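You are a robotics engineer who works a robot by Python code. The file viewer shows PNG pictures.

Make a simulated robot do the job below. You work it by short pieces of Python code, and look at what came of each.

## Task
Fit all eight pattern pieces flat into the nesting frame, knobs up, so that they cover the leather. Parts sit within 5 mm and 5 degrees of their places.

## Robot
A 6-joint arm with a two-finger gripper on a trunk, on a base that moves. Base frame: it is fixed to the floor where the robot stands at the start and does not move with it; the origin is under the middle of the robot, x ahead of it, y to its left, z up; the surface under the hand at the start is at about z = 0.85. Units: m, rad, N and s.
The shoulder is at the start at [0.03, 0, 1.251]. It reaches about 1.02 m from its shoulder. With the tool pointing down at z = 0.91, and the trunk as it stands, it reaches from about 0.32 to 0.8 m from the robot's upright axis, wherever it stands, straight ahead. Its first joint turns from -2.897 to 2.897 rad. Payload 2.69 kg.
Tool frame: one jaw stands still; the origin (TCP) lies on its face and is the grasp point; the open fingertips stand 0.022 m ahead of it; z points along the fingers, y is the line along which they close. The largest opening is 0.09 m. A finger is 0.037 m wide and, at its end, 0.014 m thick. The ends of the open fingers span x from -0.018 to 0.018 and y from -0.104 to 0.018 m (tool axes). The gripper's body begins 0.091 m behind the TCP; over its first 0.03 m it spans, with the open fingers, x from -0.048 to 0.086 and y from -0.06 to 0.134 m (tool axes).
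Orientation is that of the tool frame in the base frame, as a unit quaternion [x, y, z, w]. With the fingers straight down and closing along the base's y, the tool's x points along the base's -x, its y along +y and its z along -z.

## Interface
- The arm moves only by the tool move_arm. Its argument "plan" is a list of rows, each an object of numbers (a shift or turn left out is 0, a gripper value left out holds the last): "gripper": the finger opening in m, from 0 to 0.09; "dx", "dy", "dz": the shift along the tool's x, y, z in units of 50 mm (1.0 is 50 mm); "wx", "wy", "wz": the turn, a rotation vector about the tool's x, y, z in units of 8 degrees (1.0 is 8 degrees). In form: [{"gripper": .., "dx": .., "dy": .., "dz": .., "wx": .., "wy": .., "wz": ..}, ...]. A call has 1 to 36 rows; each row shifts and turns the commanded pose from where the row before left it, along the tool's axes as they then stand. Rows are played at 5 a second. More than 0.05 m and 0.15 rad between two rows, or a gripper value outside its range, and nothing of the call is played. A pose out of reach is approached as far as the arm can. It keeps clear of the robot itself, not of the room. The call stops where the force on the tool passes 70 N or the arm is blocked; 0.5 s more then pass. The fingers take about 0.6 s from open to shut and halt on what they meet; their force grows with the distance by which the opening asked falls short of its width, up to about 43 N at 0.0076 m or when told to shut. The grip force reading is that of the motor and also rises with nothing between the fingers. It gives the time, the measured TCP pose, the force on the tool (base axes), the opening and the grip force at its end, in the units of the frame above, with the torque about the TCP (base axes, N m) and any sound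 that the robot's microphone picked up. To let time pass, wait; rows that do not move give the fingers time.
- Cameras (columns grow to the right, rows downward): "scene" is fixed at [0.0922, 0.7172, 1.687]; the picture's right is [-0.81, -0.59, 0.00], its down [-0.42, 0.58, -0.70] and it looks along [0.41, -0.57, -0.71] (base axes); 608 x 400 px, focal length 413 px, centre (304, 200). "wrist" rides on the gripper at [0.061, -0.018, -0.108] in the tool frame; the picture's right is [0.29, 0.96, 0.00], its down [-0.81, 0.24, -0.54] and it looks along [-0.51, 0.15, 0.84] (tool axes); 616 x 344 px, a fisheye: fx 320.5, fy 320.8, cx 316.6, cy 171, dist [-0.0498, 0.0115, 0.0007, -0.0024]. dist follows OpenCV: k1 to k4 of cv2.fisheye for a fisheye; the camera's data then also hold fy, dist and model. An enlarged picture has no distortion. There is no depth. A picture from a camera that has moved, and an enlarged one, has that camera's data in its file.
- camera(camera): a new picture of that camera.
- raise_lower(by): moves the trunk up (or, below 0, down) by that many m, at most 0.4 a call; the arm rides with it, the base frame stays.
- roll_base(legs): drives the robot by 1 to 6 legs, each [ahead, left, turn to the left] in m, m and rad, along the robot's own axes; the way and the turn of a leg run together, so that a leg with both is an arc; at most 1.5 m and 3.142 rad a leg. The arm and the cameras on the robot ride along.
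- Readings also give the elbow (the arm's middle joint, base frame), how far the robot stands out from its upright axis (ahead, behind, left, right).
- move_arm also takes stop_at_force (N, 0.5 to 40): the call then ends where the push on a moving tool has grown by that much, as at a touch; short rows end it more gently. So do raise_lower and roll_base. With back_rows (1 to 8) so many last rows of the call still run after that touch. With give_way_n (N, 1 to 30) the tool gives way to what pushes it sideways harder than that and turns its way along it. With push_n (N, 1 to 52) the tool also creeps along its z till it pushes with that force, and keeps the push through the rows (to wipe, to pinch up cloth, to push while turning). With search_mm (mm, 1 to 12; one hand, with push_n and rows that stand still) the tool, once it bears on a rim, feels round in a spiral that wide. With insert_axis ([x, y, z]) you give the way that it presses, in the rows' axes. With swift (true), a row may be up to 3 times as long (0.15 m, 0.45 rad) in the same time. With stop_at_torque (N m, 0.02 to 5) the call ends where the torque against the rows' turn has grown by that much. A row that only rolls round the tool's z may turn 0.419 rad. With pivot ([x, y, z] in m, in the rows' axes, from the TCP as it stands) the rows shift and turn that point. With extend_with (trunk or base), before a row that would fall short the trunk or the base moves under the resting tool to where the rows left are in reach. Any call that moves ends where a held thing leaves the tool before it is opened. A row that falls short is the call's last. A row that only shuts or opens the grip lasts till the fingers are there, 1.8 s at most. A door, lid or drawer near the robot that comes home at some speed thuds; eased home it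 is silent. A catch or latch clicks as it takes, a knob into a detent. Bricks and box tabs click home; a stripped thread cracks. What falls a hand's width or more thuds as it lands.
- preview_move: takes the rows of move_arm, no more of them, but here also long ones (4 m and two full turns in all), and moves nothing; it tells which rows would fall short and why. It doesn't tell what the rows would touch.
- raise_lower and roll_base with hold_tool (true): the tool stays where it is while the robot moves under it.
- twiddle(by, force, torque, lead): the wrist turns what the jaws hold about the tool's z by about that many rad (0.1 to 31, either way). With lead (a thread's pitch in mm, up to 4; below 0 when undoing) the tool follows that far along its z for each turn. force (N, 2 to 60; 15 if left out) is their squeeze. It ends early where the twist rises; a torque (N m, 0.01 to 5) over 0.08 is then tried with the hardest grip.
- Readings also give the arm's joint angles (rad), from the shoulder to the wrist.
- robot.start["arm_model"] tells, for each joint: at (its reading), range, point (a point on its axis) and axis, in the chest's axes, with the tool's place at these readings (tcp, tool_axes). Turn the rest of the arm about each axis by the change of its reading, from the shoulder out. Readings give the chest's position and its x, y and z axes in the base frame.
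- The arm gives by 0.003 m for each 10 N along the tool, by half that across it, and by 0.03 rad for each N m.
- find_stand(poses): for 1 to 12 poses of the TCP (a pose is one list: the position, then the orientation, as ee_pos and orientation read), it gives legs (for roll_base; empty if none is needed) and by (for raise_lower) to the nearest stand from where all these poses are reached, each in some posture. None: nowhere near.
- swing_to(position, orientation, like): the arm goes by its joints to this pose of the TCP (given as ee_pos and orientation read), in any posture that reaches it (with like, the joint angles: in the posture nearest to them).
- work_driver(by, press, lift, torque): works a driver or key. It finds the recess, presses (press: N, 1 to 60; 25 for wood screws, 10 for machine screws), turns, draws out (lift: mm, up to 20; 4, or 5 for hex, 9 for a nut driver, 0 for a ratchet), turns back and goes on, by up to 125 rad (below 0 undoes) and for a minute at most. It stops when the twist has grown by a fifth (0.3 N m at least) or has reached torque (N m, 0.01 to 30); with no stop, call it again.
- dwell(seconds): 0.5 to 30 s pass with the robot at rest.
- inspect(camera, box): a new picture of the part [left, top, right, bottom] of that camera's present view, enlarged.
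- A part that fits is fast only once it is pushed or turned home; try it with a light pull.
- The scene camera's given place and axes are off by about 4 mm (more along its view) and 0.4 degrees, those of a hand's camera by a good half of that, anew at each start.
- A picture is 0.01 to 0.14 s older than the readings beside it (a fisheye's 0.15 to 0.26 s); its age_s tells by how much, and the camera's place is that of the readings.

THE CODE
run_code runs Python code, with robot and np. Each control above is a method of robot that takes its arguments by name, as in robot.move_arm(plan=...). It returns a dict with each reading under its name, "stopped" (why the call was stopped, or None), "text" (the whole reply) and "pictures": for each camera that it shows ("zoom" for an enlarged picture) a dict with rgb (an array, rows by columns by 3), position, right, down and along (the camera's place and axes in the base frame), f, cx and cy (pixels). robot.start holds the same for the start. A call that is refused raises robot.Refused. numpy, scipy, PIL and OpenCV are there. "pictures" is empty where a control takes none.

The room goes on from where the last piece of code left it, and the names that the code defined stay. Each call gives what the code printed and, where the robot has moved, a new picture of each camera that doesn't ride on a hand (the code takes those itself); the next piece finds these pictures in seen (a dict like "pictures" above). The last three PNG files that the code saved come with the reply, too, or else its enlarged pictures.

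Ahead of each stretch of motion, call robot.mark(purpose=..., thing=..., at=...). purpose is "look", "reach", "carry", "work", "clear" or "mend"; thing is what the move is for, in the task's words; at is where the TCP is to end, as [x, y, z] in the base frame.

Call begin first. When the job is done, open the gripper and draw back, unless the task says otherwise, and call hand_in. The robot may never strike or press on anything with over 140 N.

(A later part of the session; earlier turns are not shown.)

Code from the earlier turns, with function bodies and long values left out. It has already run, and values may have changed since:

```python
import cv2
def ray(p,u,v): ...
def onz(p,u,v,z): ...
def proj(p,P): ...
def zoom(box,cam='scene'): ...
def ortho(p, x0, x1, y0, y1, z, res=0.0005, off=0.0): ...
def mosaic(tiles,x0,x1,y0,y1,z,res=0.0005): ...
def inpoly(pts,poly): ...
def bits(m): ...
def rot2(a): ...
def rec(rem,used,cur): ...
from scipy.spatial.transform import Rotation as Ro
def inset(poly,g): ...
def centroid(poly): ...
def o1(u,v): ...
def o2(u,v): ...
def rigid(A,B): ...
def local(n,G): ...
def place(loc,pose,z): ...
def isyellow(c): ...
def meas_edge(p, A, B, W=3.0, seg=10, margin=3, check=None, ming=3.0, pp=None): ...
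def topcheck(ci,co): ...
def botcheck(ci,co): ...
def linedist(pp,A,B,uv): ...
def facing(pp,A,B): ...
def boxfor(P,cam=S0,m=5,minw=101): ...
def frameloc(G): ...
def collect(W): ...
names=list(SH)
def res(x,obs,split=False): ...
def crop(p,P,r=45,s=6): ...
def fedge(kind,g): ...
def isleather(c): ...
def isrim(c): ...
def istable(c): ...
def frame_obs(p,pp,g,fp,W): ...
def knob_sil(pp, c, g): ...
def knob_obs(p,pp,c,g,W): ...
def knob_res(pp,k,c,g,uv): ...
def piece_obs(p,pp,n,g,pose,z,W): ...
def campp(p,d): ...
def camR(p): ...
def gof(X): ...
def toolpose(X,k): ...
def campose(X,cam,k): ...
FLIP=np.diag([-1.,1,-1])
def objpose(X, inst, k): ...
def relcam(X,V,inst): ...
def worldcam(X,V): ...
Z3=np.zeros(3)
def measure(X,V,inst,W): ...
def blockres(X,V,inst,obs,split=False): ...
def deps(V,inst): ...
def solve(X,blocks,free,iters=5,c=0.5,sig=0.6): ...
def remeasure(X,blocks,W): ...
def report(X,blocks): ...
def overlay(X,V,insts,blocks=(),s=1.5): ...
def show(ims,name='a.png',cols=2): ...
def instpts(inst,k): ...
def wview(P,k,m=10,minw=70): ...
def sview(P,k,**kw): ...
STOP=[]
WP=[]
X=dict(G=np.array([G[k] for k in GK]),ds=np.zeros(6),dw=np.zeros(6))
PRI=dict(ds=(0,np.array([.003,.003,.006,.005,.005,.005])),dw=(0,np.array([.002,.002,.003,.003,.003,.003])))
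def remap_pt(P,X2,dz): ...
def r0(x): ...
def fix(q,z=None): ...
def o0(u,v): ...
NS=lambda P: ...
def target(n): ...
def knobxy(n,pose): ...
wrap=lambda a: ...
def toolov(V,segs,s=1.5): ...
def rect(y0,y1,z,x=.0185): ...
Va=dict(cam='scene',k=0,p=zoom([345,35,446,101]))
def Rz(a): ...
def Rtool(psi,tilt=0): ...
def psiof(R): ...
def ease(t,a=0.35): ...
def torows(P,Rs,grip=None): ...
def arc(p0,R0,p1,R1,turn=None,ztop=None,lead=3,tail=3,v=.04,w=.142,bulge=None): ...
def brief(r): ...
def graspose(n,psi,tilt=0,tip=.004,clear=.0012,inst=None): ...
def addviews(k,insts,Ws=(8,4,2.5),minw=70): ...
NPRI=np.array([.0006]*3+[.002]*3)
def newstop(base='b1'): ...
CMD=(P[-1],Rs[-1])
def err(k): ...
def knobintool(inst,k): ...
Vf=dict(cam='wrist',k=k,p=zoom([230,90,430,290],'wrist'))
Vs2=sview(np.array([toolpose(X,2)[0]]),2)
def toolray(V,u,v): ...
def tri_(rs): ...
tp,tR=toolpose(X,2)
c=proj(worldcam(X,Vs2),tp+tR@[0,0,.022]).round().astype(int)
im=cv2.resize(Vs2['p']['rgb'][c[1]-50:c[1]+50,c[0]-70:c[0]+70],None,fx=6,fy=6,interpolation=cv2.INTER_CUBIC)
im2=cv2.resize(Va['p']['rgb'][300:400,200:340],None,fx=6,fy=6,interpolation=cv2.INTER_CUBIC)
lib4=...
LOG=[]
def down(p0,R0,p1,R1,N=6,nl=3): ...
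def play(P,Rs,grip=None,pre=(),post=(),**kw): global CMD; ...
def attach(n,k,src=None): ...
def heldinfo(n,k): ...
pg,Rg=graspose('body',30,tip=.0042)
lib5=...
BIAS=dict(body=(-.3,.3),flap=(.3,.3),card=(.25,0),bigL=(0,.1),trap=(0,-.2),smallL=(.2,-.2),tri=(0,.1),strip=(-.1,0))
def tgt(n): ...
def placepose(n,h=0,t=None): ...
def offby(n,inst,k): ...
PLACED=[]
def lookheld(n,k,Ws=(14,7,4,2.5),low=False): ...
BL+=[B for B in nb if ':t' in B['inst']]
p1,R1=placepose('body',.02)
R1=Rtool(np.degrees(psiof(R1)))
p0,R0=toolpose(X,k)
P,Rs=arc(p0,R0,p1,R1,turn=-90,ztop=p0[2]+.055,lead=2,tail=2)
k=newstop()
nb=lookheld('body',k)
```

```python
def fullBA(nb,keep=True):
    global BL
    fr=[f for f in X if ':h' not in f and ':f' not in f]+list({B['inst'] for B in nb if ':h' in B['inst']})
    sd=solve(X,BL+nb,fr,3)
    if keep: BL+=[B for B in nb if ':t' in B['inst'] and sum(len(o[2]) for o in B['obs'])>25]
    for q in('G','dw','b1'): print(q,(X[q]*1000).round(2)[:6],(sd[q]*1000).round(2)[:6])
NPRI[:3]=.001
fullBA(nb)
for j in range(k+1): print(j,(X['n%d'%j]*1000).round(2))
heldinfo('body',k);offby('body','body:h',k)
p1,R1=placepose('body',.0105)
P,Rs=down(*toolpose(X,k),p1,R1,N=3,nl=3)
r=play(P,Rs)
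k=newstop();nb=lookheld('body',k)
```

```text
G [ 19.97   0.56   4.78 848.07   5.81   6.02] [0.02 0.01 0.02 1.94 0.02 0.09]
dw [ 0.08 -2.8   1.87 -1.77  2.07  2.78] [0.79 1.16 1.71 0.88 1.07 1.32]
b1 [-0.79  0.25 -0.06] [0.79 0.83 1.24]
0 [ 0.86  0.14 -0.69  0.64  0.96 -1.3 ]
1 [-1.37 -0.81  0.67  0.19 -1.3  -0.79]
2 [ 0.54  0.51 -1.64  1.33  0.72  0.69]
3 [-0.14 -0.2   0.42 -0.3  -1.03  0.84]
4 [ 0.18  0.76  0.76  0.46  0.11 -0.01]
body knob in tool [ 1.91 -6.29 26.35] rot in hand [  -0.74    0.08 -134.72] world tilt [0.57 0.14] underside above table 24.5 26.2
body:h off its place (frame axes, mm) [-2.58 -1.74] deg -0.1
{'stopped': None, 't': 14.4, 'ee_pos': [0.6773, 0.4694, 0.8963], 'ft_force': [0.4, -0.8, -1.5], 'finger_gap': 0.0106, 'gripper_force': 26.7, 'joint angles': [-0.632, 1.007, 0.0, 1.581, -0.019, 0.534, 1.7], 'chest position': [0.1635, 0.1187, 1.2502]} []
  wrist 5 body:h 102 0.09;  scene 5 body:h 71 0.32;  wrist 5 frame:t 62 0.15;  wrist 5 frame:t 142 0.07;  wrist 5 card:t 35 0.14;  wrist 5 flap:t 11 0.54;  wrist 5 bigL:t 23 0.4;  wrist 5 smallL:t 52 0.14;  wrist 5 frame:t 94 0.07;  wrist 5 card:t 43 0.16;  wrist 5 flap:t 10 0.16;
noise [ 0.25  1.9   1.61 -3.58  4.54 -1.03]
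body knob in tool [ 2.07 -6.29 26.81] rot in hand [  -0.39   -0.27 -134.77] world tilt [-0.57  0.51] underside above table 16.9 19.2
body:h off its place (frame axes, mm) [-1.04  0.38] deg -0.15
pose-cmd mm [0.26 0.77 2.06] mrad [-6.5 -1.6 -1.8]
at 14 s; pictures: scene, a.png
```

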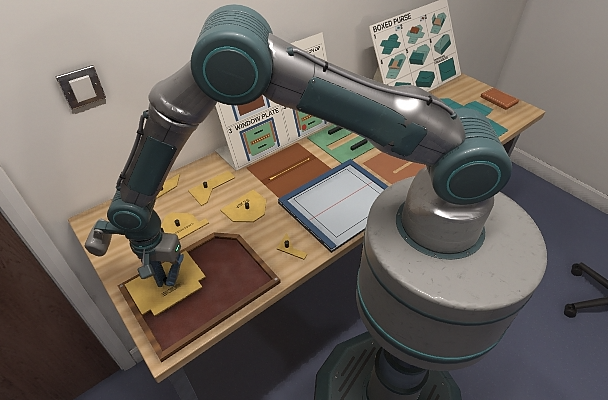

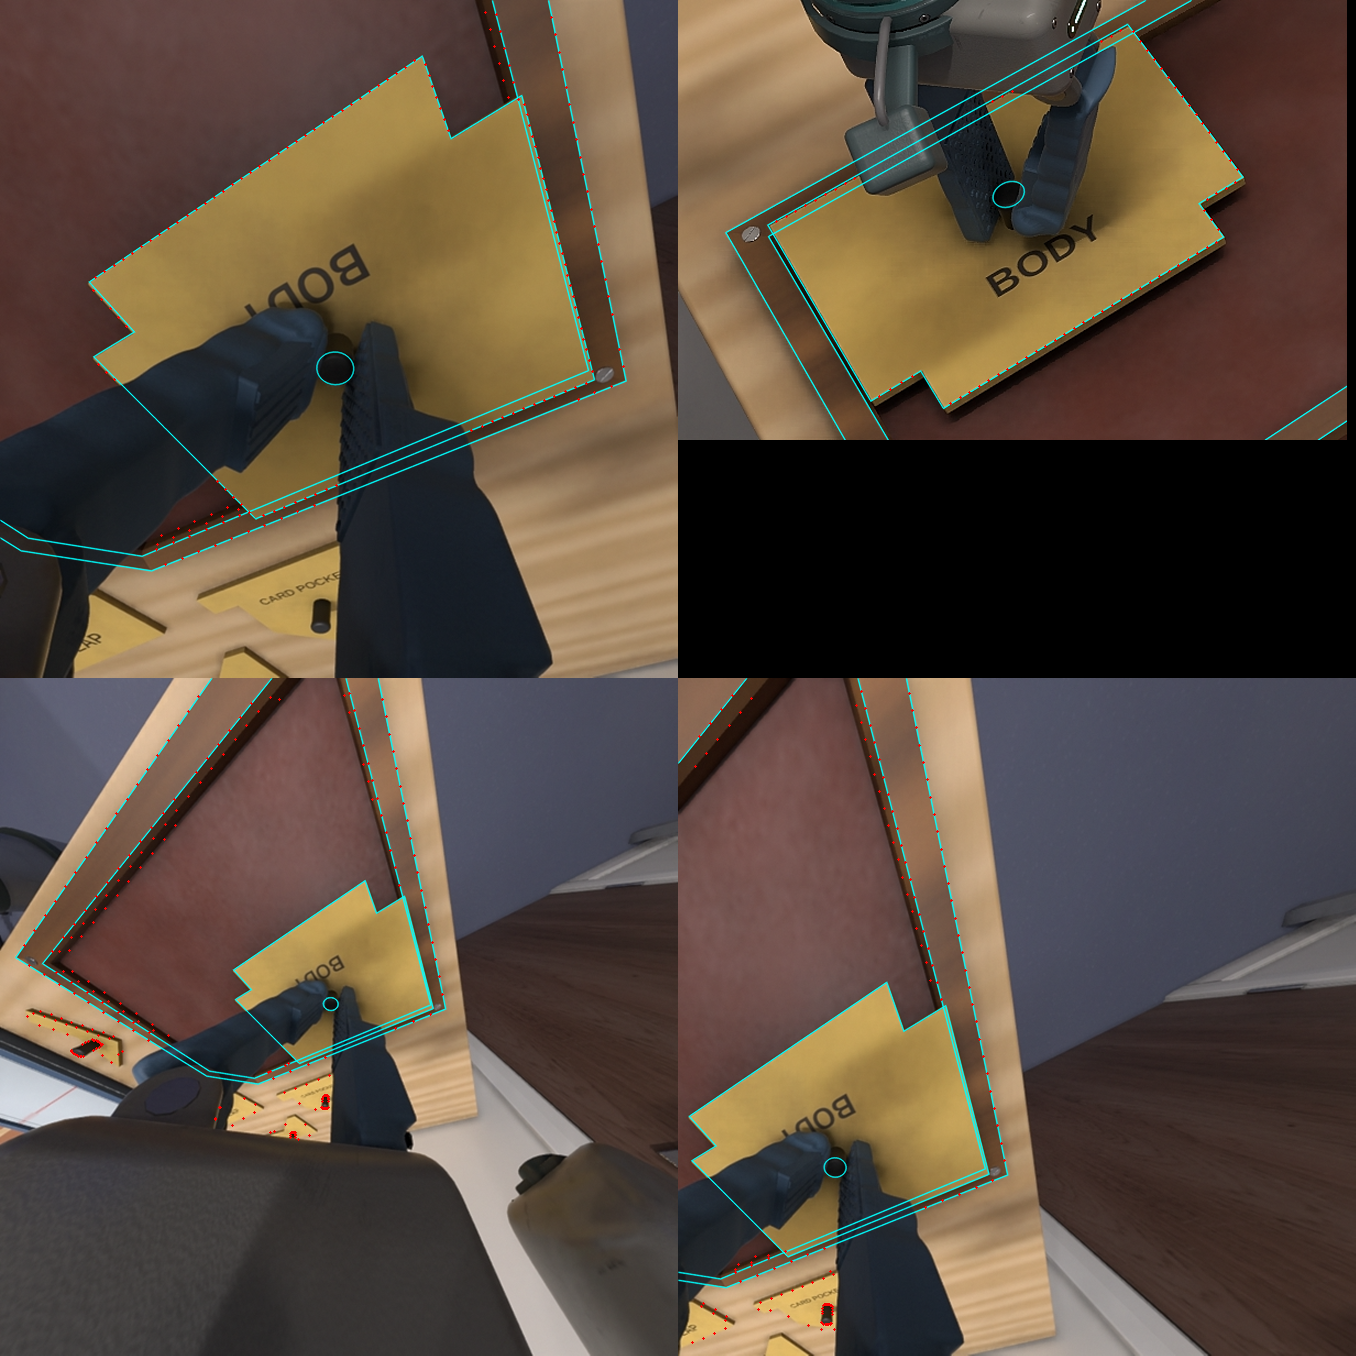

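```python
k=newstop();print(WP[k]['age_s'],STOP[k][0],STOP[k-1][0]);nb=lookheld('body',k);print([B['V']['p'].get('age_s') for B in nb])
import os;os.remove('a.png');show([np.zeros((8,8,3),np.uint8)])
```

```text
0.23 [0.6766925  0.46747497 0.89613254] [0.6766925  0.46747497 0.89613254]
  wrist 6 body:h 102 0.09;  scene 6 body:h 71 0.31;  wrist 6 frame:t 63 0.19;  wrist 6 frame:t 142 0.07;  wrist 6 card:t 35 0.13;  wrist 6 flap:t 11 0.51;  wrist 6 bigL:t 22 0.42;  wrist 6 smallL:t 52 0.14;  wrist 6 frame:t 94 0.07;  wrist 6 card:t 43 0.16;  wrist 6 flap:t 10 0.16;
noise [ 0.24  1.91  1.61 -3.62  4.45 -1.01]
body knob in tool [ 2.06 -6.27 26.84] rot in hand [  -0.37   -0.3  -134.77] world tilt [-0.61  0.52] underside above table 16.9 19.2
body:h off its place (frame axes, mm) [-1.05  0.4 ] deg -0.15
pose-cmd mm [0.25 0.78 2.06] mrad [-6.5 -1.7 -1.8]
[0.23, 0.049, 0.23, 0.23, 0.23, 0.23, 0.23, 0.23, 0.23, 0.23, 0.23]
at 14 s; pictures: a.png
```

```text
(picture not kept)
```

```python
import copy
Xs=copy.deepcopy(X)
wb=[B for B in nb if B['V']['cam']=='wrist'];sb=[B for B in nb if B['V']['cam']=='scene']
solve(X,wb,['n%d'%k,'body:h'],5);report(X,nb);heldinfo('body',k);offby('body','body:h',k);print((X['n%d'%k]*1000).round(2));err(k)
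sd=solve(X,sb,['n%d'%k],5,sig=.15);report(X,sb);heldinfo('body',k);offby('body','body:h',k);print((X['n%d'%k]*1000).round(2),sd);err(k)
for j,L in zip((2,3,4,5),[dict(ee_pos=[0.8412,0.4734,0.9179])]+LOG): print(j,((STOP[j][0]-L['ee_pos'])*1000).round(2))
print(LOG[-1]['text'])
```

```text
wrist 6 body:h 102 0.02;  scene 6 body:h 71 2.37;  wrist 6 frame:t 63 0.12;  wrist 6 frame:t 142 0.07;  wrist 6 card:t 35 0.13;  wrist 6 flap:t 11 0.45;  wrist 6 bigL:t 22 0.35;  wrist 6 smallL:t 52 0.15;  wrist 6 frame:t 94 0.06;  wrist 6 card:t 43 0.13;  wrist 6 flap:t 10 0.08;
body knob in tool [ 1.87 -6.32 26.31] rot in hand [  -0.73    0.16 -134.73] world tilt [-0.02  0.25] underside above table 18.3 19.1
body:h off its place (frame axes, mm) [-0.77  0.63] deg -0.12
[ 0.42  1.71  1.75 -2.51  5.12 -1.28]
pose-cmd mm [0.42 0.58 2.2 ] mrad [-5.4 -1.  -2.1]
  scene 6 body:h 71 0.02;
body knob in tool [ 1.87 -6.32 26.31] rot in hand [  -0.73    0.16 -134.73] world tilt [-0.26  0.13] underside above table 15.8 16.6
body:h off its place (frame axes, mm) [-0.55  1.13] deg -0.14
[ 0.72  1.31 -0.68 -0.51  1.06 -1.62] {'n6': array([0.0004054 , 0.00024634, 0.00063602, 0.00062656, 0.00104789, 0.000417  ])}
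pose-cmd mm [ 0.73  0.18 -0.23] mrad [-3.4 -5.1 -2.4]
2 [2.06 1.09 0.71]
3 [ 1.88 -1.33 -0.34]
4 [-0.87 -2.26 -0.52]
5 [-0.61 -1.93 -0.17]
t: 14.4
ee_pos: [0.6773, 0.4694, 0.8963]
orientation: [0.502, 0.865, 0.005, 0.007]
ft_force: [0.4, -0.8, -1.5]
wrist_torque: [0.0, 0.0, 0.01]
finger_gap: 0.0106
gripper_force: 26.7
joint angles: [-0.632, 1.007, 0.0, 1.581, -0.019, 0.534, 1.7]
elbow: [0.4855, 0.3302, 1.4362]
joints allow a turn about the tool's z of: [1.222, -4.712]
trunk travel left (down, up): [-0.32, 0.22]
robot x, y, heading: [0.1578, 0.1137, 0.003]
stands out: [0.666, 0.27, 0.453, 0.27]
chest position: [0.1635, 0.1187, 1.2502]
chest axes: [[1.0, -0.0003, -0.0035], [0.0003, 1.0, -0.0022], [0.0035, 0.0022, 1.0]]
at 14 s; pictures: none, as the robot has not moved
```

```python
p1,R1=placepose('body',-.0005)
P,Rs=down(*toolpose(X,k),p1,R1,N=5,nl=2)
r=play(P,Rs,post=[{},{}],stop_at_force=6)
k=newstop();nb=lookheld('body',k,Ws=(8,4,2.5))
```

```text
{'stopped': None, 't': 15.9, 'ee_pos': [0.6774, 0.4687, 0.885], 'ft_force': [-0.4, 0.9, 0.9], 'finger_gap': 0.0106, 'gripper_force': 27.0, 'joint angles': [-0.632, 1.026, 0.0, 1.576, -0.017, 0.522, 1.7], 'chest position': [0.163, 0.1185, 1.2503]} ['mean force: [-0.35, 0.22, 0.82]']
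  wrist 7 body:h 102 0.05;  scene 7 body:h 69 0.06;  wrist 7 frame:t 119 0.09;  wrist 7 frame:t 161 0.08;  wrist 7 card:t 37 0.18;  wrist 7 flap:t 11 0.68;  wrist 7 bigL:t 10 1.3;  wrist 7 smallL:t 54 0.14;  wrist 7 frame:t 106 0.04;  wrist 7 card:t 49 0.13;  wrist 7 flap:t 7 0.17;
noise [-0.9   0.59  0.07  2.77 -0.74 -2.41]
body knob in tool [ 1.92 -6.36 26.28] rot in hand [  -0.88    0.24 -134.73] world tilt [-0.12  0.02] underside above table 6.1 6.4
body:h off its place (frame axes, mm) [0.23 0.31] deg -0.16
pose-cmd mm [-0.2  -0.54  0.85] mrad [-0.3 -5.1 -2.8]
at 16 s; pictures: scene, a.png
```

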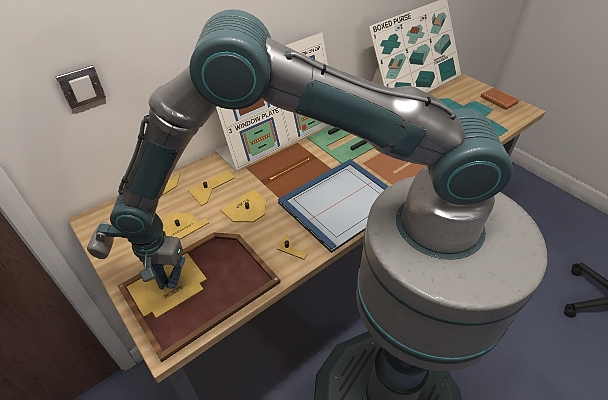

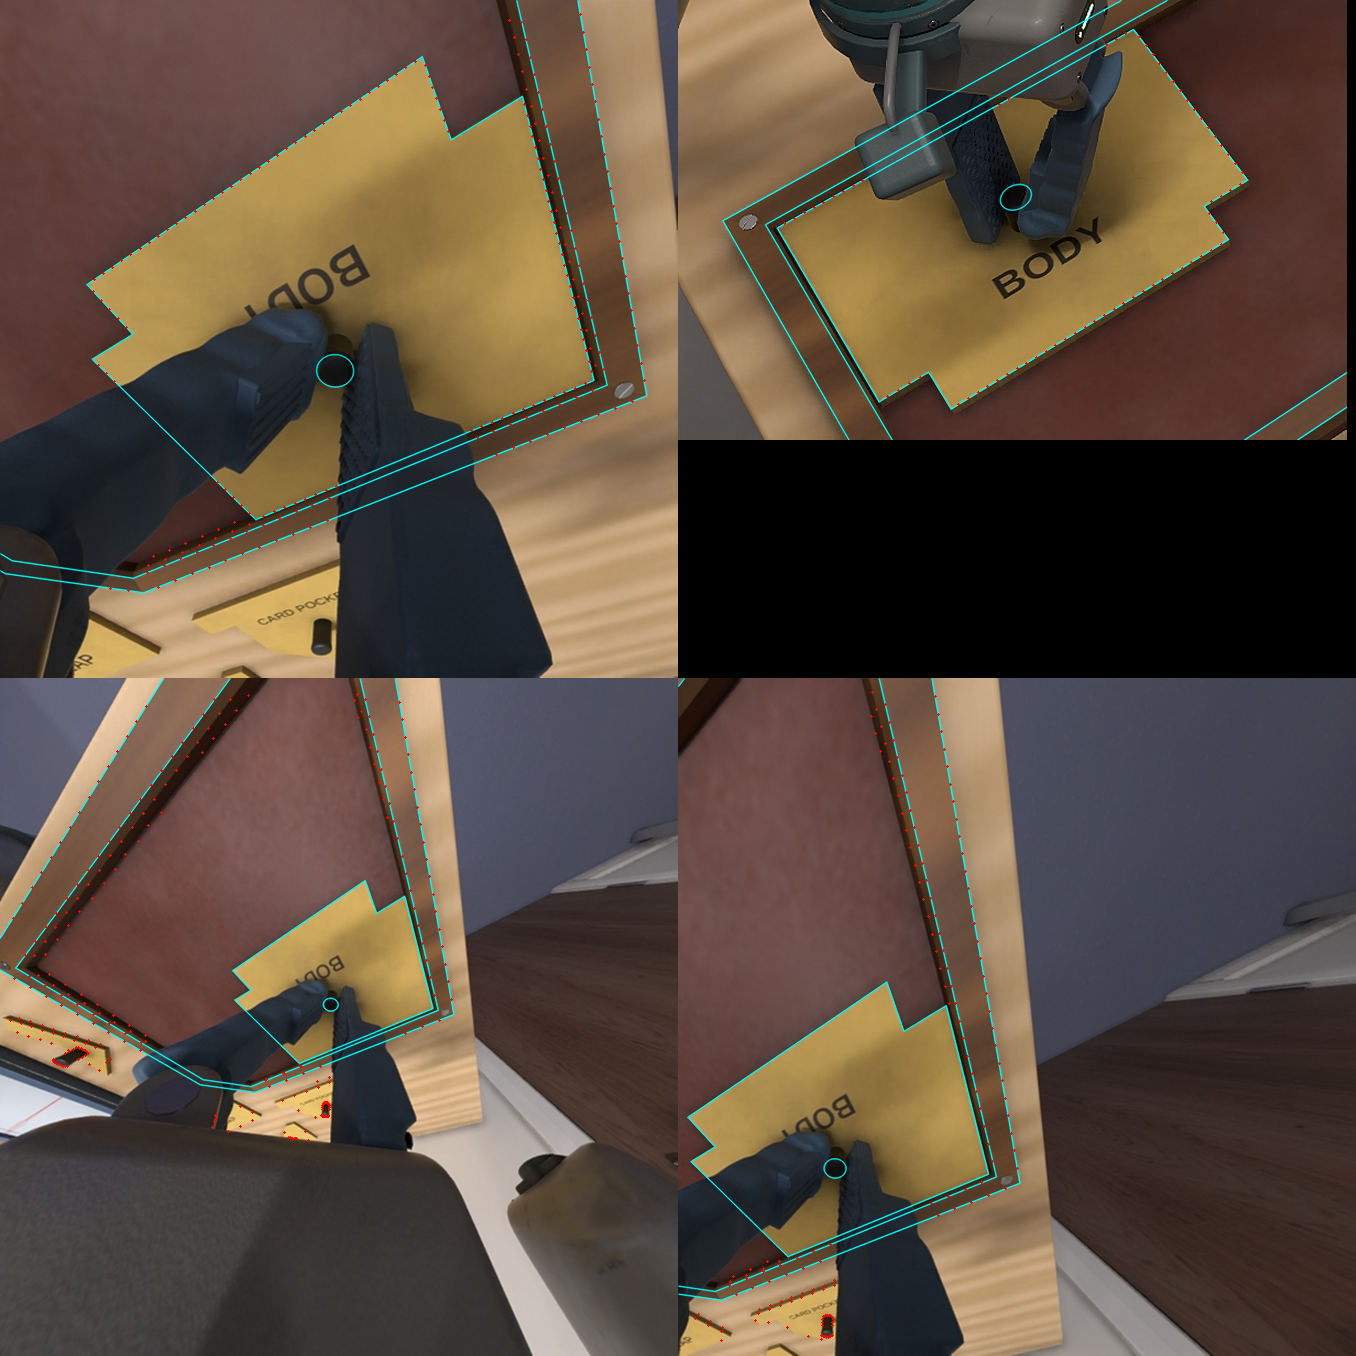

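```python
lib6=r'''
LABEL=dict(body='BODY pattern piece',flap='FLAP pattern piece',card='CARD POCKET pattern piece',bigL='large L-shaped pattern piece',trap='trapezoid pattern piece',smallL='small L-shaped pattern piece',tri='triangle pattern piece',strip='strip pattern piece')
def release(n,k,up=.024):
    p0,R0=toolpose(X,k);op,oR=objpose(X,n+':h',k);X[n+':f']=np.r_[op[:2],np.arctan2(oR[1,0],oR[0,0])]
    y=R0[:,1]*[1,1,0];P=[p0,p0+y*.0015,p0+y*.0025+[0,0,up*.2],p0+y*.003+[0,0,up*.65],p0+y*.003+[0,0,up]]
    robot.mark(purpose='clear',thing=LABEL[n],at=P[-1].tolist())
    play(P,[R0]*5,pre=[dict(gripper=.024)])
    if n not in PLACED: PLACED.append(n)
def checkplaced(k,ns=None,Ws=(3,2)):
    ims=[]
    for n in ns or PLACED:
        B=[dict(V=sview(instpts(n+':f',k),k),inst=n+':f')]
        for W in Ws: remeasure(X,B,W);solve(X,B,[n+':f'],3)
        r=blockres(X,B[0]['V'],n+':f',B[0]['obs']);print(len(r),np.median(abs(r)).round(2),end=' ');offby(n,n+':f',k);ims.append(overlay(X,B[0]['V'],[n+':f'],B,1))
    return ims
def reach(n,psi,tilt=0,tip=.0042,turn=None,ztip=.05,**kw):
    pg,Rg=graspose(n,psi,tilt,tip);robot.mark(purpose='reach',thing=LABEL[n],at=pg.tolist())
    P,Rs=arc(*CMD,pg+[0,0,.026],Rg,turn=turn,ztop=X['G'][3]+.022+ztip,lead=0,tail=1,**kw)
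    t=robot.preview_move(plan=torows(P,Rs)+[dict(dz=.5)])['text'];assert t.startswith('every row'),t
    return play(P,Rs,post=[{}])
def lookpre(n,k,Ws=(16,8,4,2.5)):
    V=wview(instpts(n+':t',k),k,m=25,minw=200);nb=[dict(V=V,inst=n+':t')];Vs=[V]
    for box in([0,0,300,300],[316,0,616,300]):
        U=dict(cam='wrist',k=k,p=zoom(box,'wrist'));Vs.append(U)
        nb+=[dict(V=U,inst=m+':t') for m in names+['frame'] if m not in PLACED and np.linalg.norm(X[m+':t'][:2]-X[n+':t'][:2])<.45]
    for W in Ws: remeasure(X,nb,W);solve(X,nb,['n%d'%k],3)
    nb=[B for B in nb if sum(len(o[2]) for o in B['obs'])>20]
    report(X,nb);print('noise',(X['n%d'%k]*1000).round(2),'knob in tool',knobintool(n+':t',k));err(k)
    return nb,[overlay(X,V,[n+':t'],nb,1)]
def grasp(n,k,psi,tilt=0,tip=.0042):
    pg,Rg=graspose(n,psi,tilt,tip,clear=.0015);robot.mark(purpose='reach',thing=LABEL[n],at=pg.tolist())
    P,Rs=down(*toolpose(X,k),pg,Rg,N=5,nl=2)
    play(P,Rs,grip=[None,None,None,.019,.019],post=[dict(gripper=.006)])
    k=newstop();attach(n,k);return k
def carry(n,k,turn,h=.0125,lift=.052,**kw):
    p1,R1=placepose(n,h);robot.mark(purpose='carry',thing=LABEL[n],at=placepose(n)[0].tolist())
    p0,R0=toolpose(X,k);P,Rs=arc(p0,R0,p1,R1,turn=turn,ztop=p0[2]+lift,**dict(dict(lead=2,tail=2),**kw))
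    t=robot.preview_move(plan=torows(P,Rs))['text'];assert t.startswith('every row'),t
    return play(P,Rs,post=[{}])
'''
exec(lib6)
BL+=[B for B in nb if B['inst']=='frame:t']
release('body',k)
reach('flap',-50)
k=newstop();nb,ims=lookpre('flap',k);ims+=checkplaced(k);show(ims)
```

```text
{'stopped': None, 't': 17.8, 'ee_pos': [0.6792, 0.4716, 0.9092], 'ft_force': [-0.4, -0.4, 0.7], 'finger_gap': 0.024, 'gripper_force': 0.2, 'joint angles': [-0.628, 0.986, 0.0, 1.578, -0.002, 0.56, 1.672], 'chest position': [0.1631, 0.1185, 1.2502]} []
{'stopped': None, 't': 21.4, 'ee_pos': [0.6998, 0.1695, 0.9047], 'ft_force': [-0.3, 0.4, 0.2], 'finger_gap': 0.024, 'gripper_force': 0.1, 'joint angles': [-0.105, 0.881, 0.0, 1.887, 0.0, 0.379, 0.974], 'chest position': [0.1635, 0.1148, 1.2503]} []
  wrist 8 flap:t 78 0.2;  wrist 8 card:t 61 0.1;  wrist 8 flap:t 34 0.07;  wrist 8 trap:t 46 0.13;  wrist 8 bigL:t 22 0.08;  wrist 8 smallL:t 30 0.12;  wrist 8 frame:t 34 0.1;  wrist 8 card:t 83 0.13;  wrist 8 flap:t 40 0.06;  wrist 8 trap:t 64 0.13;  wrist 8 bigL:t 28 0.1;  wrist 8 frame:t 53 0.12;
noise [ 0.06 -0.62  1.52 -0.    1.26 -0.13] knob in tool [ 0.98 -8.06 51.59]
pose-cmd mm [ 1.73 -0.21 -0.67] mrad [0.7 8.9 3.9]
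120 0.22 body:f off its place (frame axes, mm) [0.43 0.38] deg 0.15
at 21 s; pictures: scene, a.png
```

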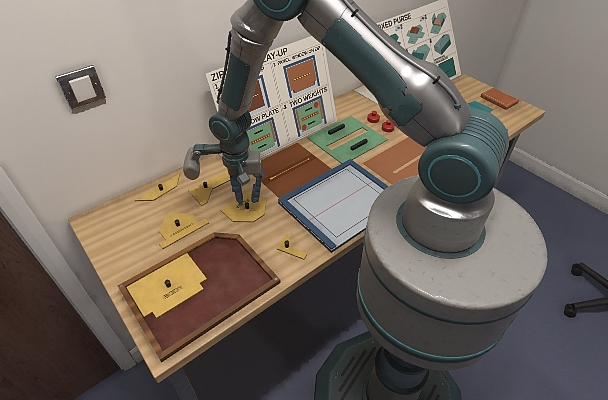

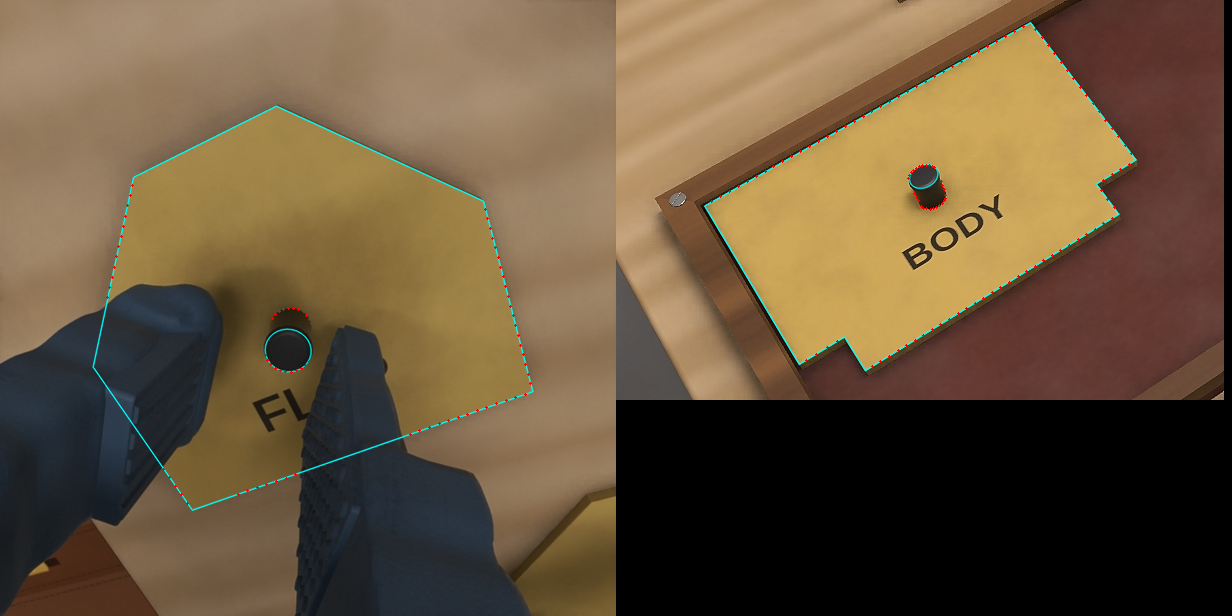

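```python
_me=meas_edge
def meas_edge(p,A,B,W=3.0,**kw):
    kw.setdefault('ming',1.8);return _me(p,A,B,W,**kw)
def inhand(n,k,Ws=(14,7,4,2.5)):
    V=wview(instpts(n+':h',k),k,m=25,minw=160);B=[dict(V=V,inst=n+':h')]
    for W in Ws: remeasure(X,B,W);solve(X,B,[n+':h'],3,sig=.3)
    report(X,B);heldinfo(n,k);return B
BL+=nb
k=grasp('flap',k,-50);B=inhand('flap',k)
assert 0.008<LOG[-1]['finger_gap']<0.013 and LOG[-1]['stopped'] is None
carry('flap',k,175)
k=newstop();inhand('flap',k);nb=lookheld('flap',k)
```

```text
{'stopped': None, 't': 23.7, 'ee_pos': [0.699, 0.1697, 0.8787], 'ft_force': [0.1, 0.7, 0.5], 'finger_gap': 0.0107, 'gripper_force': 28.8, 'joint angles': [-0.103, 0.932, 0.0, 1.881, 0.002, 0.319, 0.972], 'chest position': [0.1635, 0.1148, 1.2504]} []
  wrist 9 flap:h 51 0.07;
flap knob in tool [ 0.53 -6.05 26.49] rot in hand [ -0.24  -0.28 -50.33] world tilt [-0.38  0.25] underside above table -0.8 0.1
{'stopped': None, 't': 29.9, 'ee_pos': [0.6372, 0.3306, 0.8986], 'ft_force': [0.0, -1.2, 0.0], 'finger_gap': 0.0107, 'gripper_force': 28.1, 'joint angles': [-0.452, 0.878, 0.0, 1.936, -0.03, 0.333, -1.71], 'chest position': [0.1636, 0.1174, 1.2517]} []
  wrist 10 flap:h 55 0.03;
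flap knob in tool [ 0.5  -5.78 25.83] rot in hand [ -0.16   0.2  -50.15] world tilt [0.02 0.94] underside above table 18.0 20.1
  wrist 10 flap:h 55 0.1;  scene 10 flap:h 65 0.12;  wrist 10 frame:t 58 0.14;  wrist 10 frame:t 24 0.39;  wrist 10 card:t 73 0.1;  wrist 10 smallL:t 48 0.19;  wrist 10 frame:t 42 0.06;  wrist 10 card:t 36 0.09;  wrist 10 smallL:t 60 0.11;
noise [-1.35 -1.36 -0.81 -0.    0.54 -7.87]
flap knob in tool [ 0.47 -5.97 26.07] rot in hand [  0.24   0.09 -50.01] world tilt [0.46 1.07] underside above table 16.8 19.4
flap:h off its place (frame axes, mm) [-2.45 -0.3 ] deg -0.08
pose-cmd mm [ 0.36  3.16 -0.75] mrad [-8.6  4.7 -7.1]
at 30 s; pictures: scene, a.png
```

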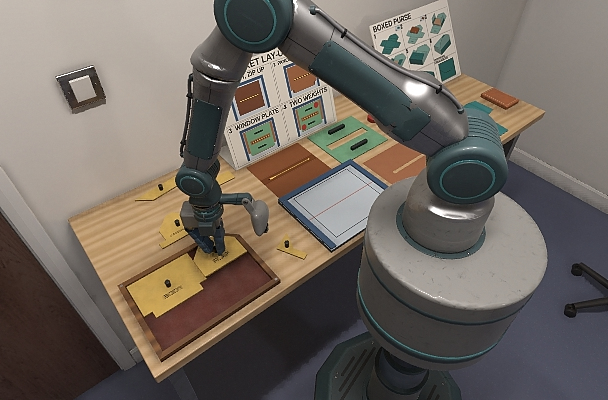

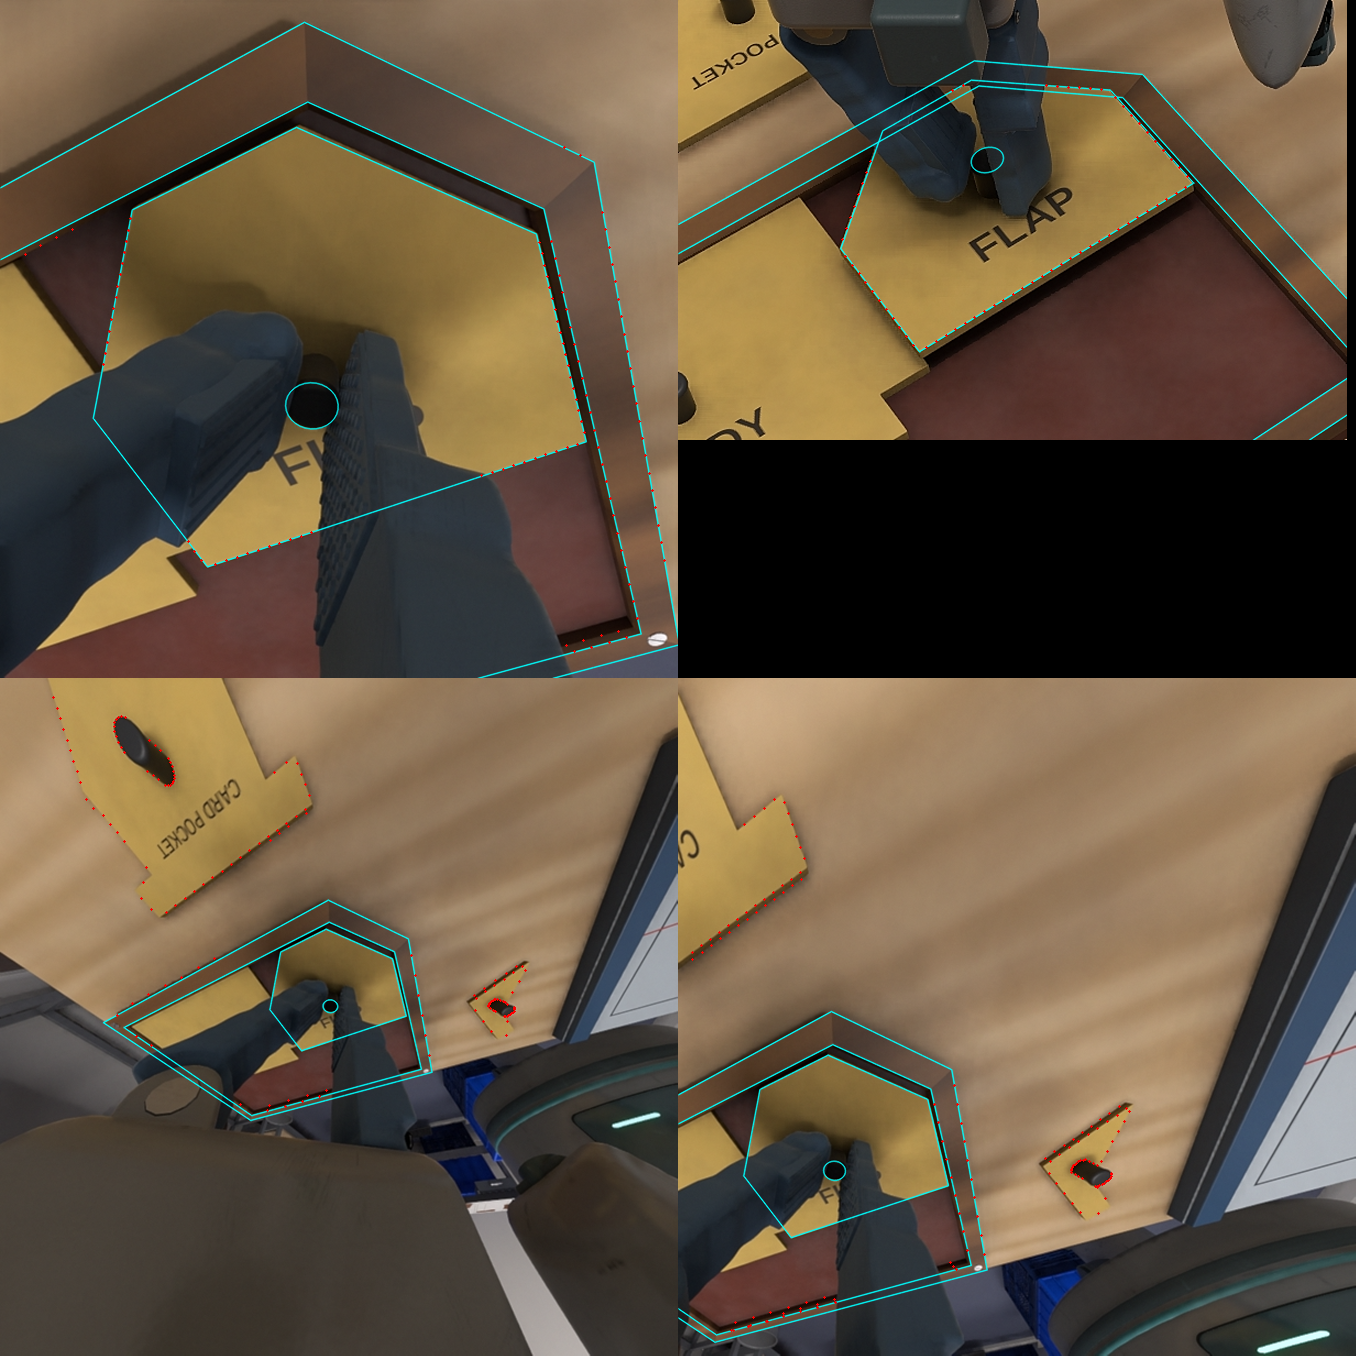

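```python
lib7=r'''
ALLTOP=[False]
def piece_obs(p,pp,n,g,pose,z,W):
    out=[];T=place(local(n,g),pose,z+g['t']);Bt=place(local(n,g),pose,z)
    for i in range(len(T)):
        j=(i+1)%len(T); fa=facing(pp,T[i],T[j])
        if not 0<fa<0.15: m=meas_edge(p,T[i],T[j],W,check=topcheck,pp=pp)
        else: m=meas_edge(p,T[i],T[j],W,check=lambda a,b:isyellow(a) and b.sum()<.65*a.sum(),pp=pp)
        if m: out.append(('top',i,np.array(m)))
        if fa>0.35:
            m=meas_edge(p,Bt[i],Bt[j],W,check=lambda a,b:botcheck(a,b) and a[0]>1.4*a[2] and b[0]>b[2],pp=pp)
            if m: out.append(('bot',i,np.array(m)))
    return out
def look2(n,k,Ws=(12,6,3,2.5)):
    hb=inhand(n,k,Ws=(6,3,2.5));V=hb[0]['V'];nb=[dict(V=V,inst='frame:t')];nk='n%d'%k
    for box in([0,0,300,300],[316,0,616,300]):
        U=dict(cam='wrist',k=k,p=zoom(box,'wrist'));nb.append(dict(V=U,inst='frame:t'))
        nb+=[dict(V=U,inst=m+':t') for m in names if m!=n and m not in PLACED]
    for W in Ws: remeasure(X,nb,W);solve(X,nb,[nk],3)
    nb=[B for B in nb if sum(len(o[2]) for o in B['obs'])>15];report(X,nb)
    print('by wrist: noise',(X[nk]*1000).round(2),end=' ');offby(n,n+':h',k);heldinfo(n,k)
    old=PRI[nk];PRI[nk]=(X[nk].copy(),np.array([.0003]*3+[.002]*3))
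    sb=[dict(V=sview(instpts(n+':h',k),k),inst=n+':h')]
    for W in(4,2.5): remeasure(X,sb,W);solve(X,sb+hb,[nk,n+':h'],3,sig=.35)
    PRI[nk]=old;report(X,sb+hb);print('with scene: noise',(X[nk]*1000).round(2),end=' ');offby(n,n+':h',k);heldinfo(n,k);err(k)
    show([overlay(X,U,[n+':h'],hb+sb,1.1) for U in(V,sb[0]['V'])]);return nb
def segd(P,Q):
    A=Q[None];B=np.roll(Q,-1,0)[None];p=P[:,None];t=np.clip(((p-A)*(B-A)).sum(-1)/((B-A)**2).sum(-1),0,1)
    d=np.linalg.norm(p-A-t[...,None]*(B-A),axis=-1).min(1);return np.where(inpoly(P*1000,Q*1000),-d,d)
def dense(P): return np.vstack([P+(np.roll(P,-1,0)-P)*s for s in(0,.05,.25,.5,.75,.95)])
def gaps(n,pose):
    g=gof(X);P=place(local(n,g),pose,0)[:,:2];o={'frame':(-segd(P,place(fedge('ib',g)[0],X['frame:t'],0)[:,:2])).min()}
    for m in PLACED:
        if m!=n:
            Q=place(local(m,g),X[m+':f'],0)[:,:2];o[m]=min(segd(dense(P),Q).min(),segd(dense(Q),P).min())
    return {a:round(float(b*1000),2) for a,b in o.items() if b<.005}
def setdown(n,k,h=-.0006,force=7):
    p1,R1=placepose(n,h);p0,R0=toolpose(X,k);rv=Ro.from_matrix(R0.T@R1).as_rotvec()
    hs=[0,.7,1,1,1,1,1];zs=[0,.08,.22,.42,.68,.9,1]
    P=[np.r_[p0[:2]+a*(p1-p0)[:2],p0[2]+b*(p1-p0)[2]] for a,b in zip(hs,zs)]
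    robot.mark(purpose='carry',thing=LABEL[n],at=p1.tolist())
    return play(P,[R0@Ro.from_rotvec(rv*s).as_matrix() for s in hs],post=[{},{}],stop_at_force=force)
'''
exec(lib7)
nb=look2('flap',k)
BIAS['flap']=(.45,.25);print(gaps('flap',tgt('flap')))
```

```text
wrist 10 flap:h 94 0.22;
flap knob in tool [ 0.92 -5.88 26.2 ] rot in hand [  0.17  -0.7  -50.34] world tilt [0.85 0.38] underside above table 17.1 19.1
  wrist 10 frame:t 57 0.05;  wrist 10 frame:t 24 0.37;  wrist 10 card:t 74 0.09;  wrist 10 smallL:t 48 0.18;  wrist 10 frame:t 41 0.05;  wrist 10 card:t 37 0.09;  wrist 10 smallL:t 60 0.09;
by wrist: noise [-1.39 -1.42 -0.81  0.43  0.3  -8.01] flap:h off its place (frame axes, mm) [-2.12 -0.07] deg -0.42
flap knob in tool [ 0.92 -5.88 26.2 ] rot in hand [  0.17  -0.7  -50.34] world tilt [0.84 0.36] underside above table 17.1 19.1
  scene 10 flap:h 65 0.11;  wrist 10 flap:h 94 0.41;
with scene: noise [-1.54 -0.56 -0.76 -4.11 -4.21 -3.05] flap:h off its place (frame axes, mm) [-2.8  -0.25] deg 0.01
flap knob in tool [ 0.91 -5.89 25.99] rot in hand [  0.08  -0.23 -50.19] world tilt [0.23 0.96] underside above table 17.2 19.2
pose-cmd mm [ 0.17  3.96 -0.69] mrad [-12.8  -0.1  -2.3]
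{'frame': 0.73, 'body': 1.04}
at 30 s; pictures: a.png
```

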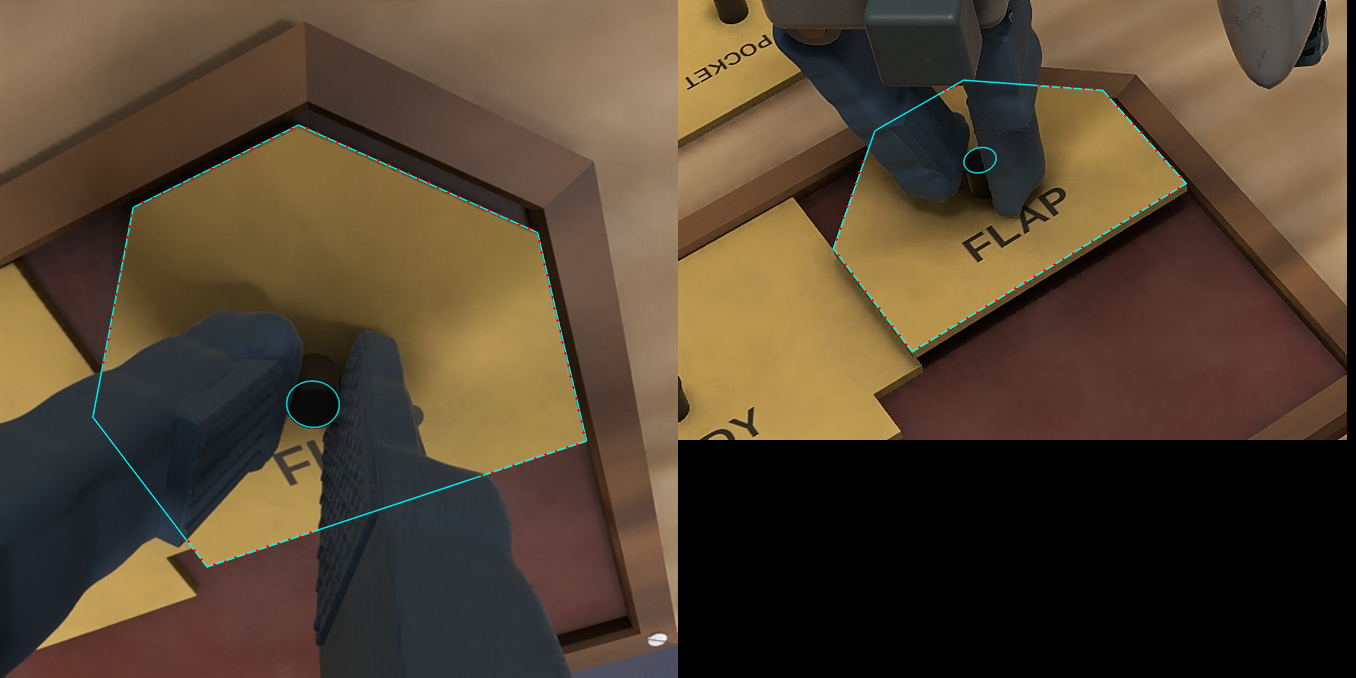

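```python
def piece_obs(p,pp,n,g,pose,z,W):
    out=[];T=place(local(n,g),pose,z+g['t']);Bt=place(local(n,g),pose,z)
    for i in range(len(T)):
        j=(i+1)%len(T); fa=facing(pp,T[i],T[j])
        if not 0.005<fa<0.15:
            m=meas_edge(p,T[i],T[j],W,check=topcheck,pp=pp)
            if m: out.append(('top',i,np.array(m)))
        if fa>0.35:
            m=meas_edge(p,Bt[i],Bt[j],W,check=lambda a,b:botcheck(a,b) and a[0]>1.4*a[2] and b[0]>b[2],pp=pp)
            if m: out.append(('bot',i,np.array(m)))
    return out
nb=look2('flap',k)
setdown('flap',k)
k=newstop();nb=look2('flap',k)
```

```text
wrist 10 flap:h 55 0.04;
flap knob in tool [ 0.51 -5.8  25.84] rot in hand [ -0.18   0.25 -50.13] world tilt [-0.26  1.21] underside above table 16.7 19.6
  wrist 10 frame:t 62 0.05;  wrist 10 frame:t 24 0.98;  wrist 10 card:t 74 0.11;  wrist 10 smallL:t 48 0.2;  wrist 10 frame:t 41 0.06;  wrist 10 card:t 36 0.11;  wrist 10 smallL:t 60 0.1;
by wrist: noise [-1.42 -1.4  -0.79  0.3   0.12 -7.96] flap:h off its place (frame axes, mm) [-2.29 -0.39] deg -0.21
flap knob in tool [ 0.51 -5.8  25.84] rot in hand [ -0.18   0.25 -50.13] world tilt [-0.01  0.95] underside above table 17.1 19.3
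  scene 10 flap:h 65 0.06;  wrist 10 flap:h 55 0.06;
with scene: noise [-1.17 -0.92 -0.69  0.4   0.26 -4.67] flap:h off its place (frame axes, mm) [-2.85 -0.29] deg 0.03
flap knob in tool [ 0.49 -5.83 25.86] rot in hand [ -0.09   0.27 -50.08] world tilt [0.06 1.01] underside above table 17.2 19.4
pose-cmd mm [ 0.54  3.61 -0.63] mrad [-8.2  4.4 -3.9]
{'stopped': None, 't': 31.7, 'ee_pos': [0.6386, 0.3274, 0.8855], 'ft_force': [-1.1, -0.3, 0.7], 'finger_gap': 0.0107, 'gripper_force': 27.9, 'joint angles': [-0.438, 0.902, 0.0, 1.939, 0.016, 0.298, -1.766], 'chest position': [0.1635, 0.1173, 1.2517]} ['mean force: [-0.09, 0.28, 0.37]']
  wrist 11 flap:h 55 0.03;
flap knob in tool [ 0.49 -5.85 26.  ] rot in hand [ -0.13   0.26 -50.13] world tilt [-0.06 -0.07] underside above table 6.1 6.4
  wrist 11 frame:t 49 0.1;  wrist 11 frame:t 25 0.24;  wrist 11 card:t 89 0.08;  wrist 11 smallL:t 50 0.14;  wrist 11 frame:t 46 0.06;  wrist 11 card:t 36 0.09;  wrist 11 smallL:t 62 0.07;
by wrist: noise [-0.12 -1.86 -0.16 -2.38  0.48 -1.39] flap:h off its place (frame axes, mm) [0.4  0.77] deg 0.07
flap knob in tool [ 0.49 -5.85 26.  ] rot in hand [ -0.13   0.26 -50.13] world tilt [-0.03  0.07] underside above table 6.0 6.2
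  scene 11 flap:h 61 0.03;  wrist 11 flap:h 55 0.04;
with scene: noise [-0.4  -1.84 -0.24 -1.61  0.36 -1.44] flap:h off its place (frame axes, mm) [0.43 0.45] deg 0.06
flap knob in tool [ 0.46 -5.82 25.95] rot in hand [ -0.24   0.35 -50.14] world tilt [-0.17  0.03] underside above table 5.9 6.2
pose-cmd mm [ 0.22 -0.04  0.85] mrad [-0.9 -0.2  2.1]
at 32 s; pictures: scene, a.png
```

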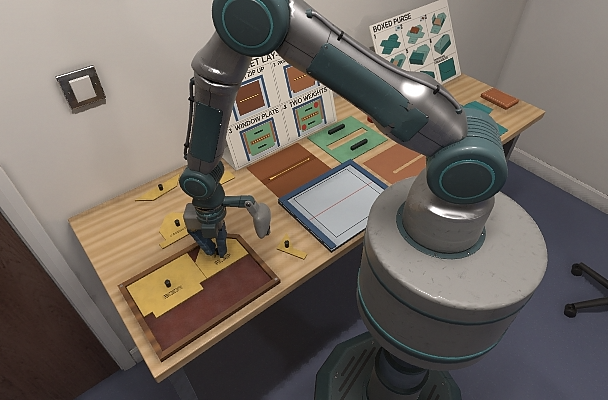

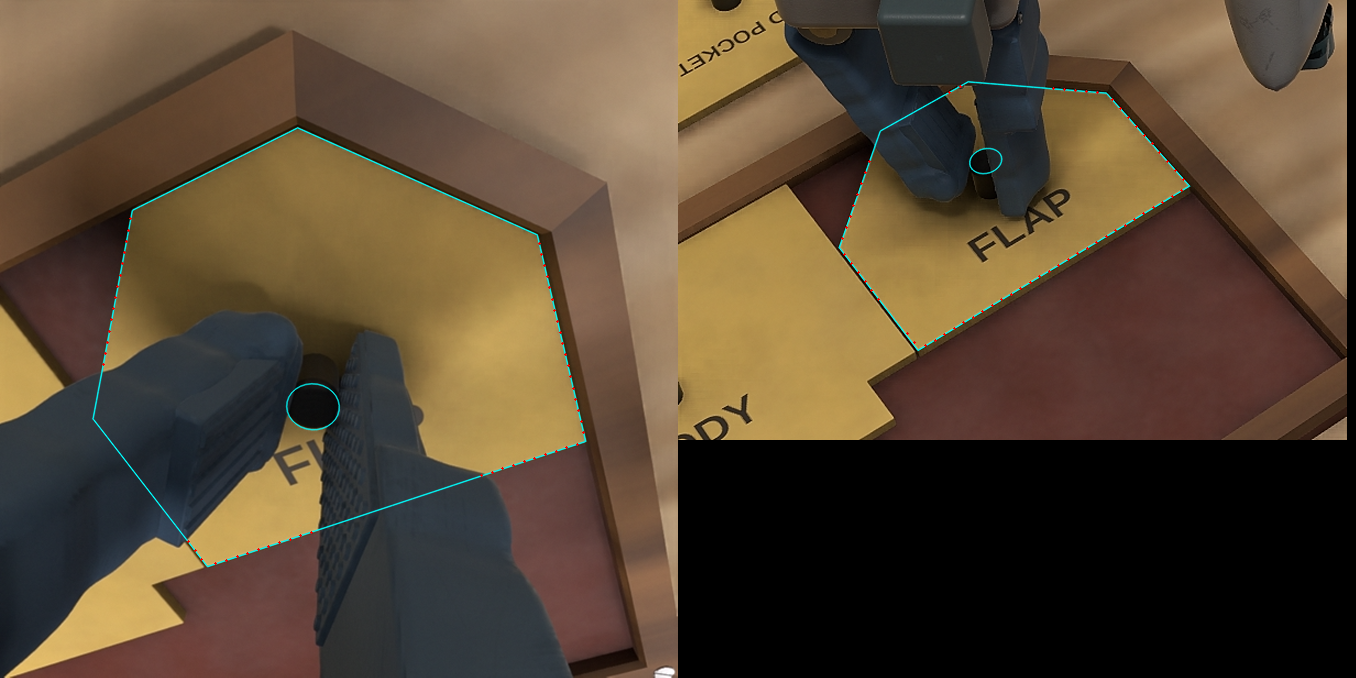

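```python
nbp=nb
release('flap',k)
reach('card',125)
k=newstop();nb,ims=lookpre('card',k)
fullBA(nbp+nb);print(knobintool('card:t',k))
ims+=checkplaced(k);show(ims)
```

```text
{'stopped': None, 't': 33.6, 'ee_pos': [0.6352, 0.325, 0.9084], 'ft_force': [-0.6, -0.7, 0.1], 'finger_gap': 0.0239, 'gripper_force': 0.0, 'joint angles': [-0.438, 0.846, 0.0, 1.965, 0.014, 0.328, -1.763], 'chest position': [0.1634, 0.1172, 1.2516]} []
{'stopped': None, 't': 35.6, 'ee_pos': [0.7971, 0.3174, 0.9046], 'ft_force': [0.1, 0.3, 0.4], 'finger_gap': 0.0239, 'gripper_force': 0.0, 'joint angles': [-0.318, 1.058, 0.0, 1.419, 0.012, 0.66, -1.871], 'chest position': [0.1649, 0.1173, 1.2499]} []
  wrist 12 card:t 96 0.19;  wrist 12 card:t 38 0.1;  wrist 12 trap:t 58 0.1;  wrist 12 bigL:t 64 0.11;  wrist 12 smallL:t 39 0.18;  wrist 12 card:t 46 0.09;  wrist 12 trap:t 50 0.16;  wrist 12 bigL:t 86 0.07;  wrist 12 smallL:t 45 0.21;  wrist 12 frame:t 46 0.18;
noise [ 0.77 -0.89  1.31  0.03 -0.38 -0.04] knob in tool [-0.24 -7.27 52.  ]
pose-cmd mm [ 0.21 -0.47 -0.21] mrad [ 4.7  2.6 -0.5]
G [ 19.97   0.57   4.79 848.28   5.81   6.07] [0.02 0.01 0.02 2.15 0.02 0.07]
dw [ 0.43 -2.82  1.29 -1.44  1.95  3.77] [0.4  1.18 1.82 0.67 0.9  1.16]
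b1 [-0.83  0.07 -0.32] [0.77 0.81 1.21]
[ 0.28 -7.06 51.5 ]
119 0.22 body:f off its place (frame axes, mm) [0.36 0.37] deg 0.14
104 0.14 flap:f off its place (frame axes, mm) [-0.32  0.95] deg 0.02
at 36 s; pictures: scene, a.png
```

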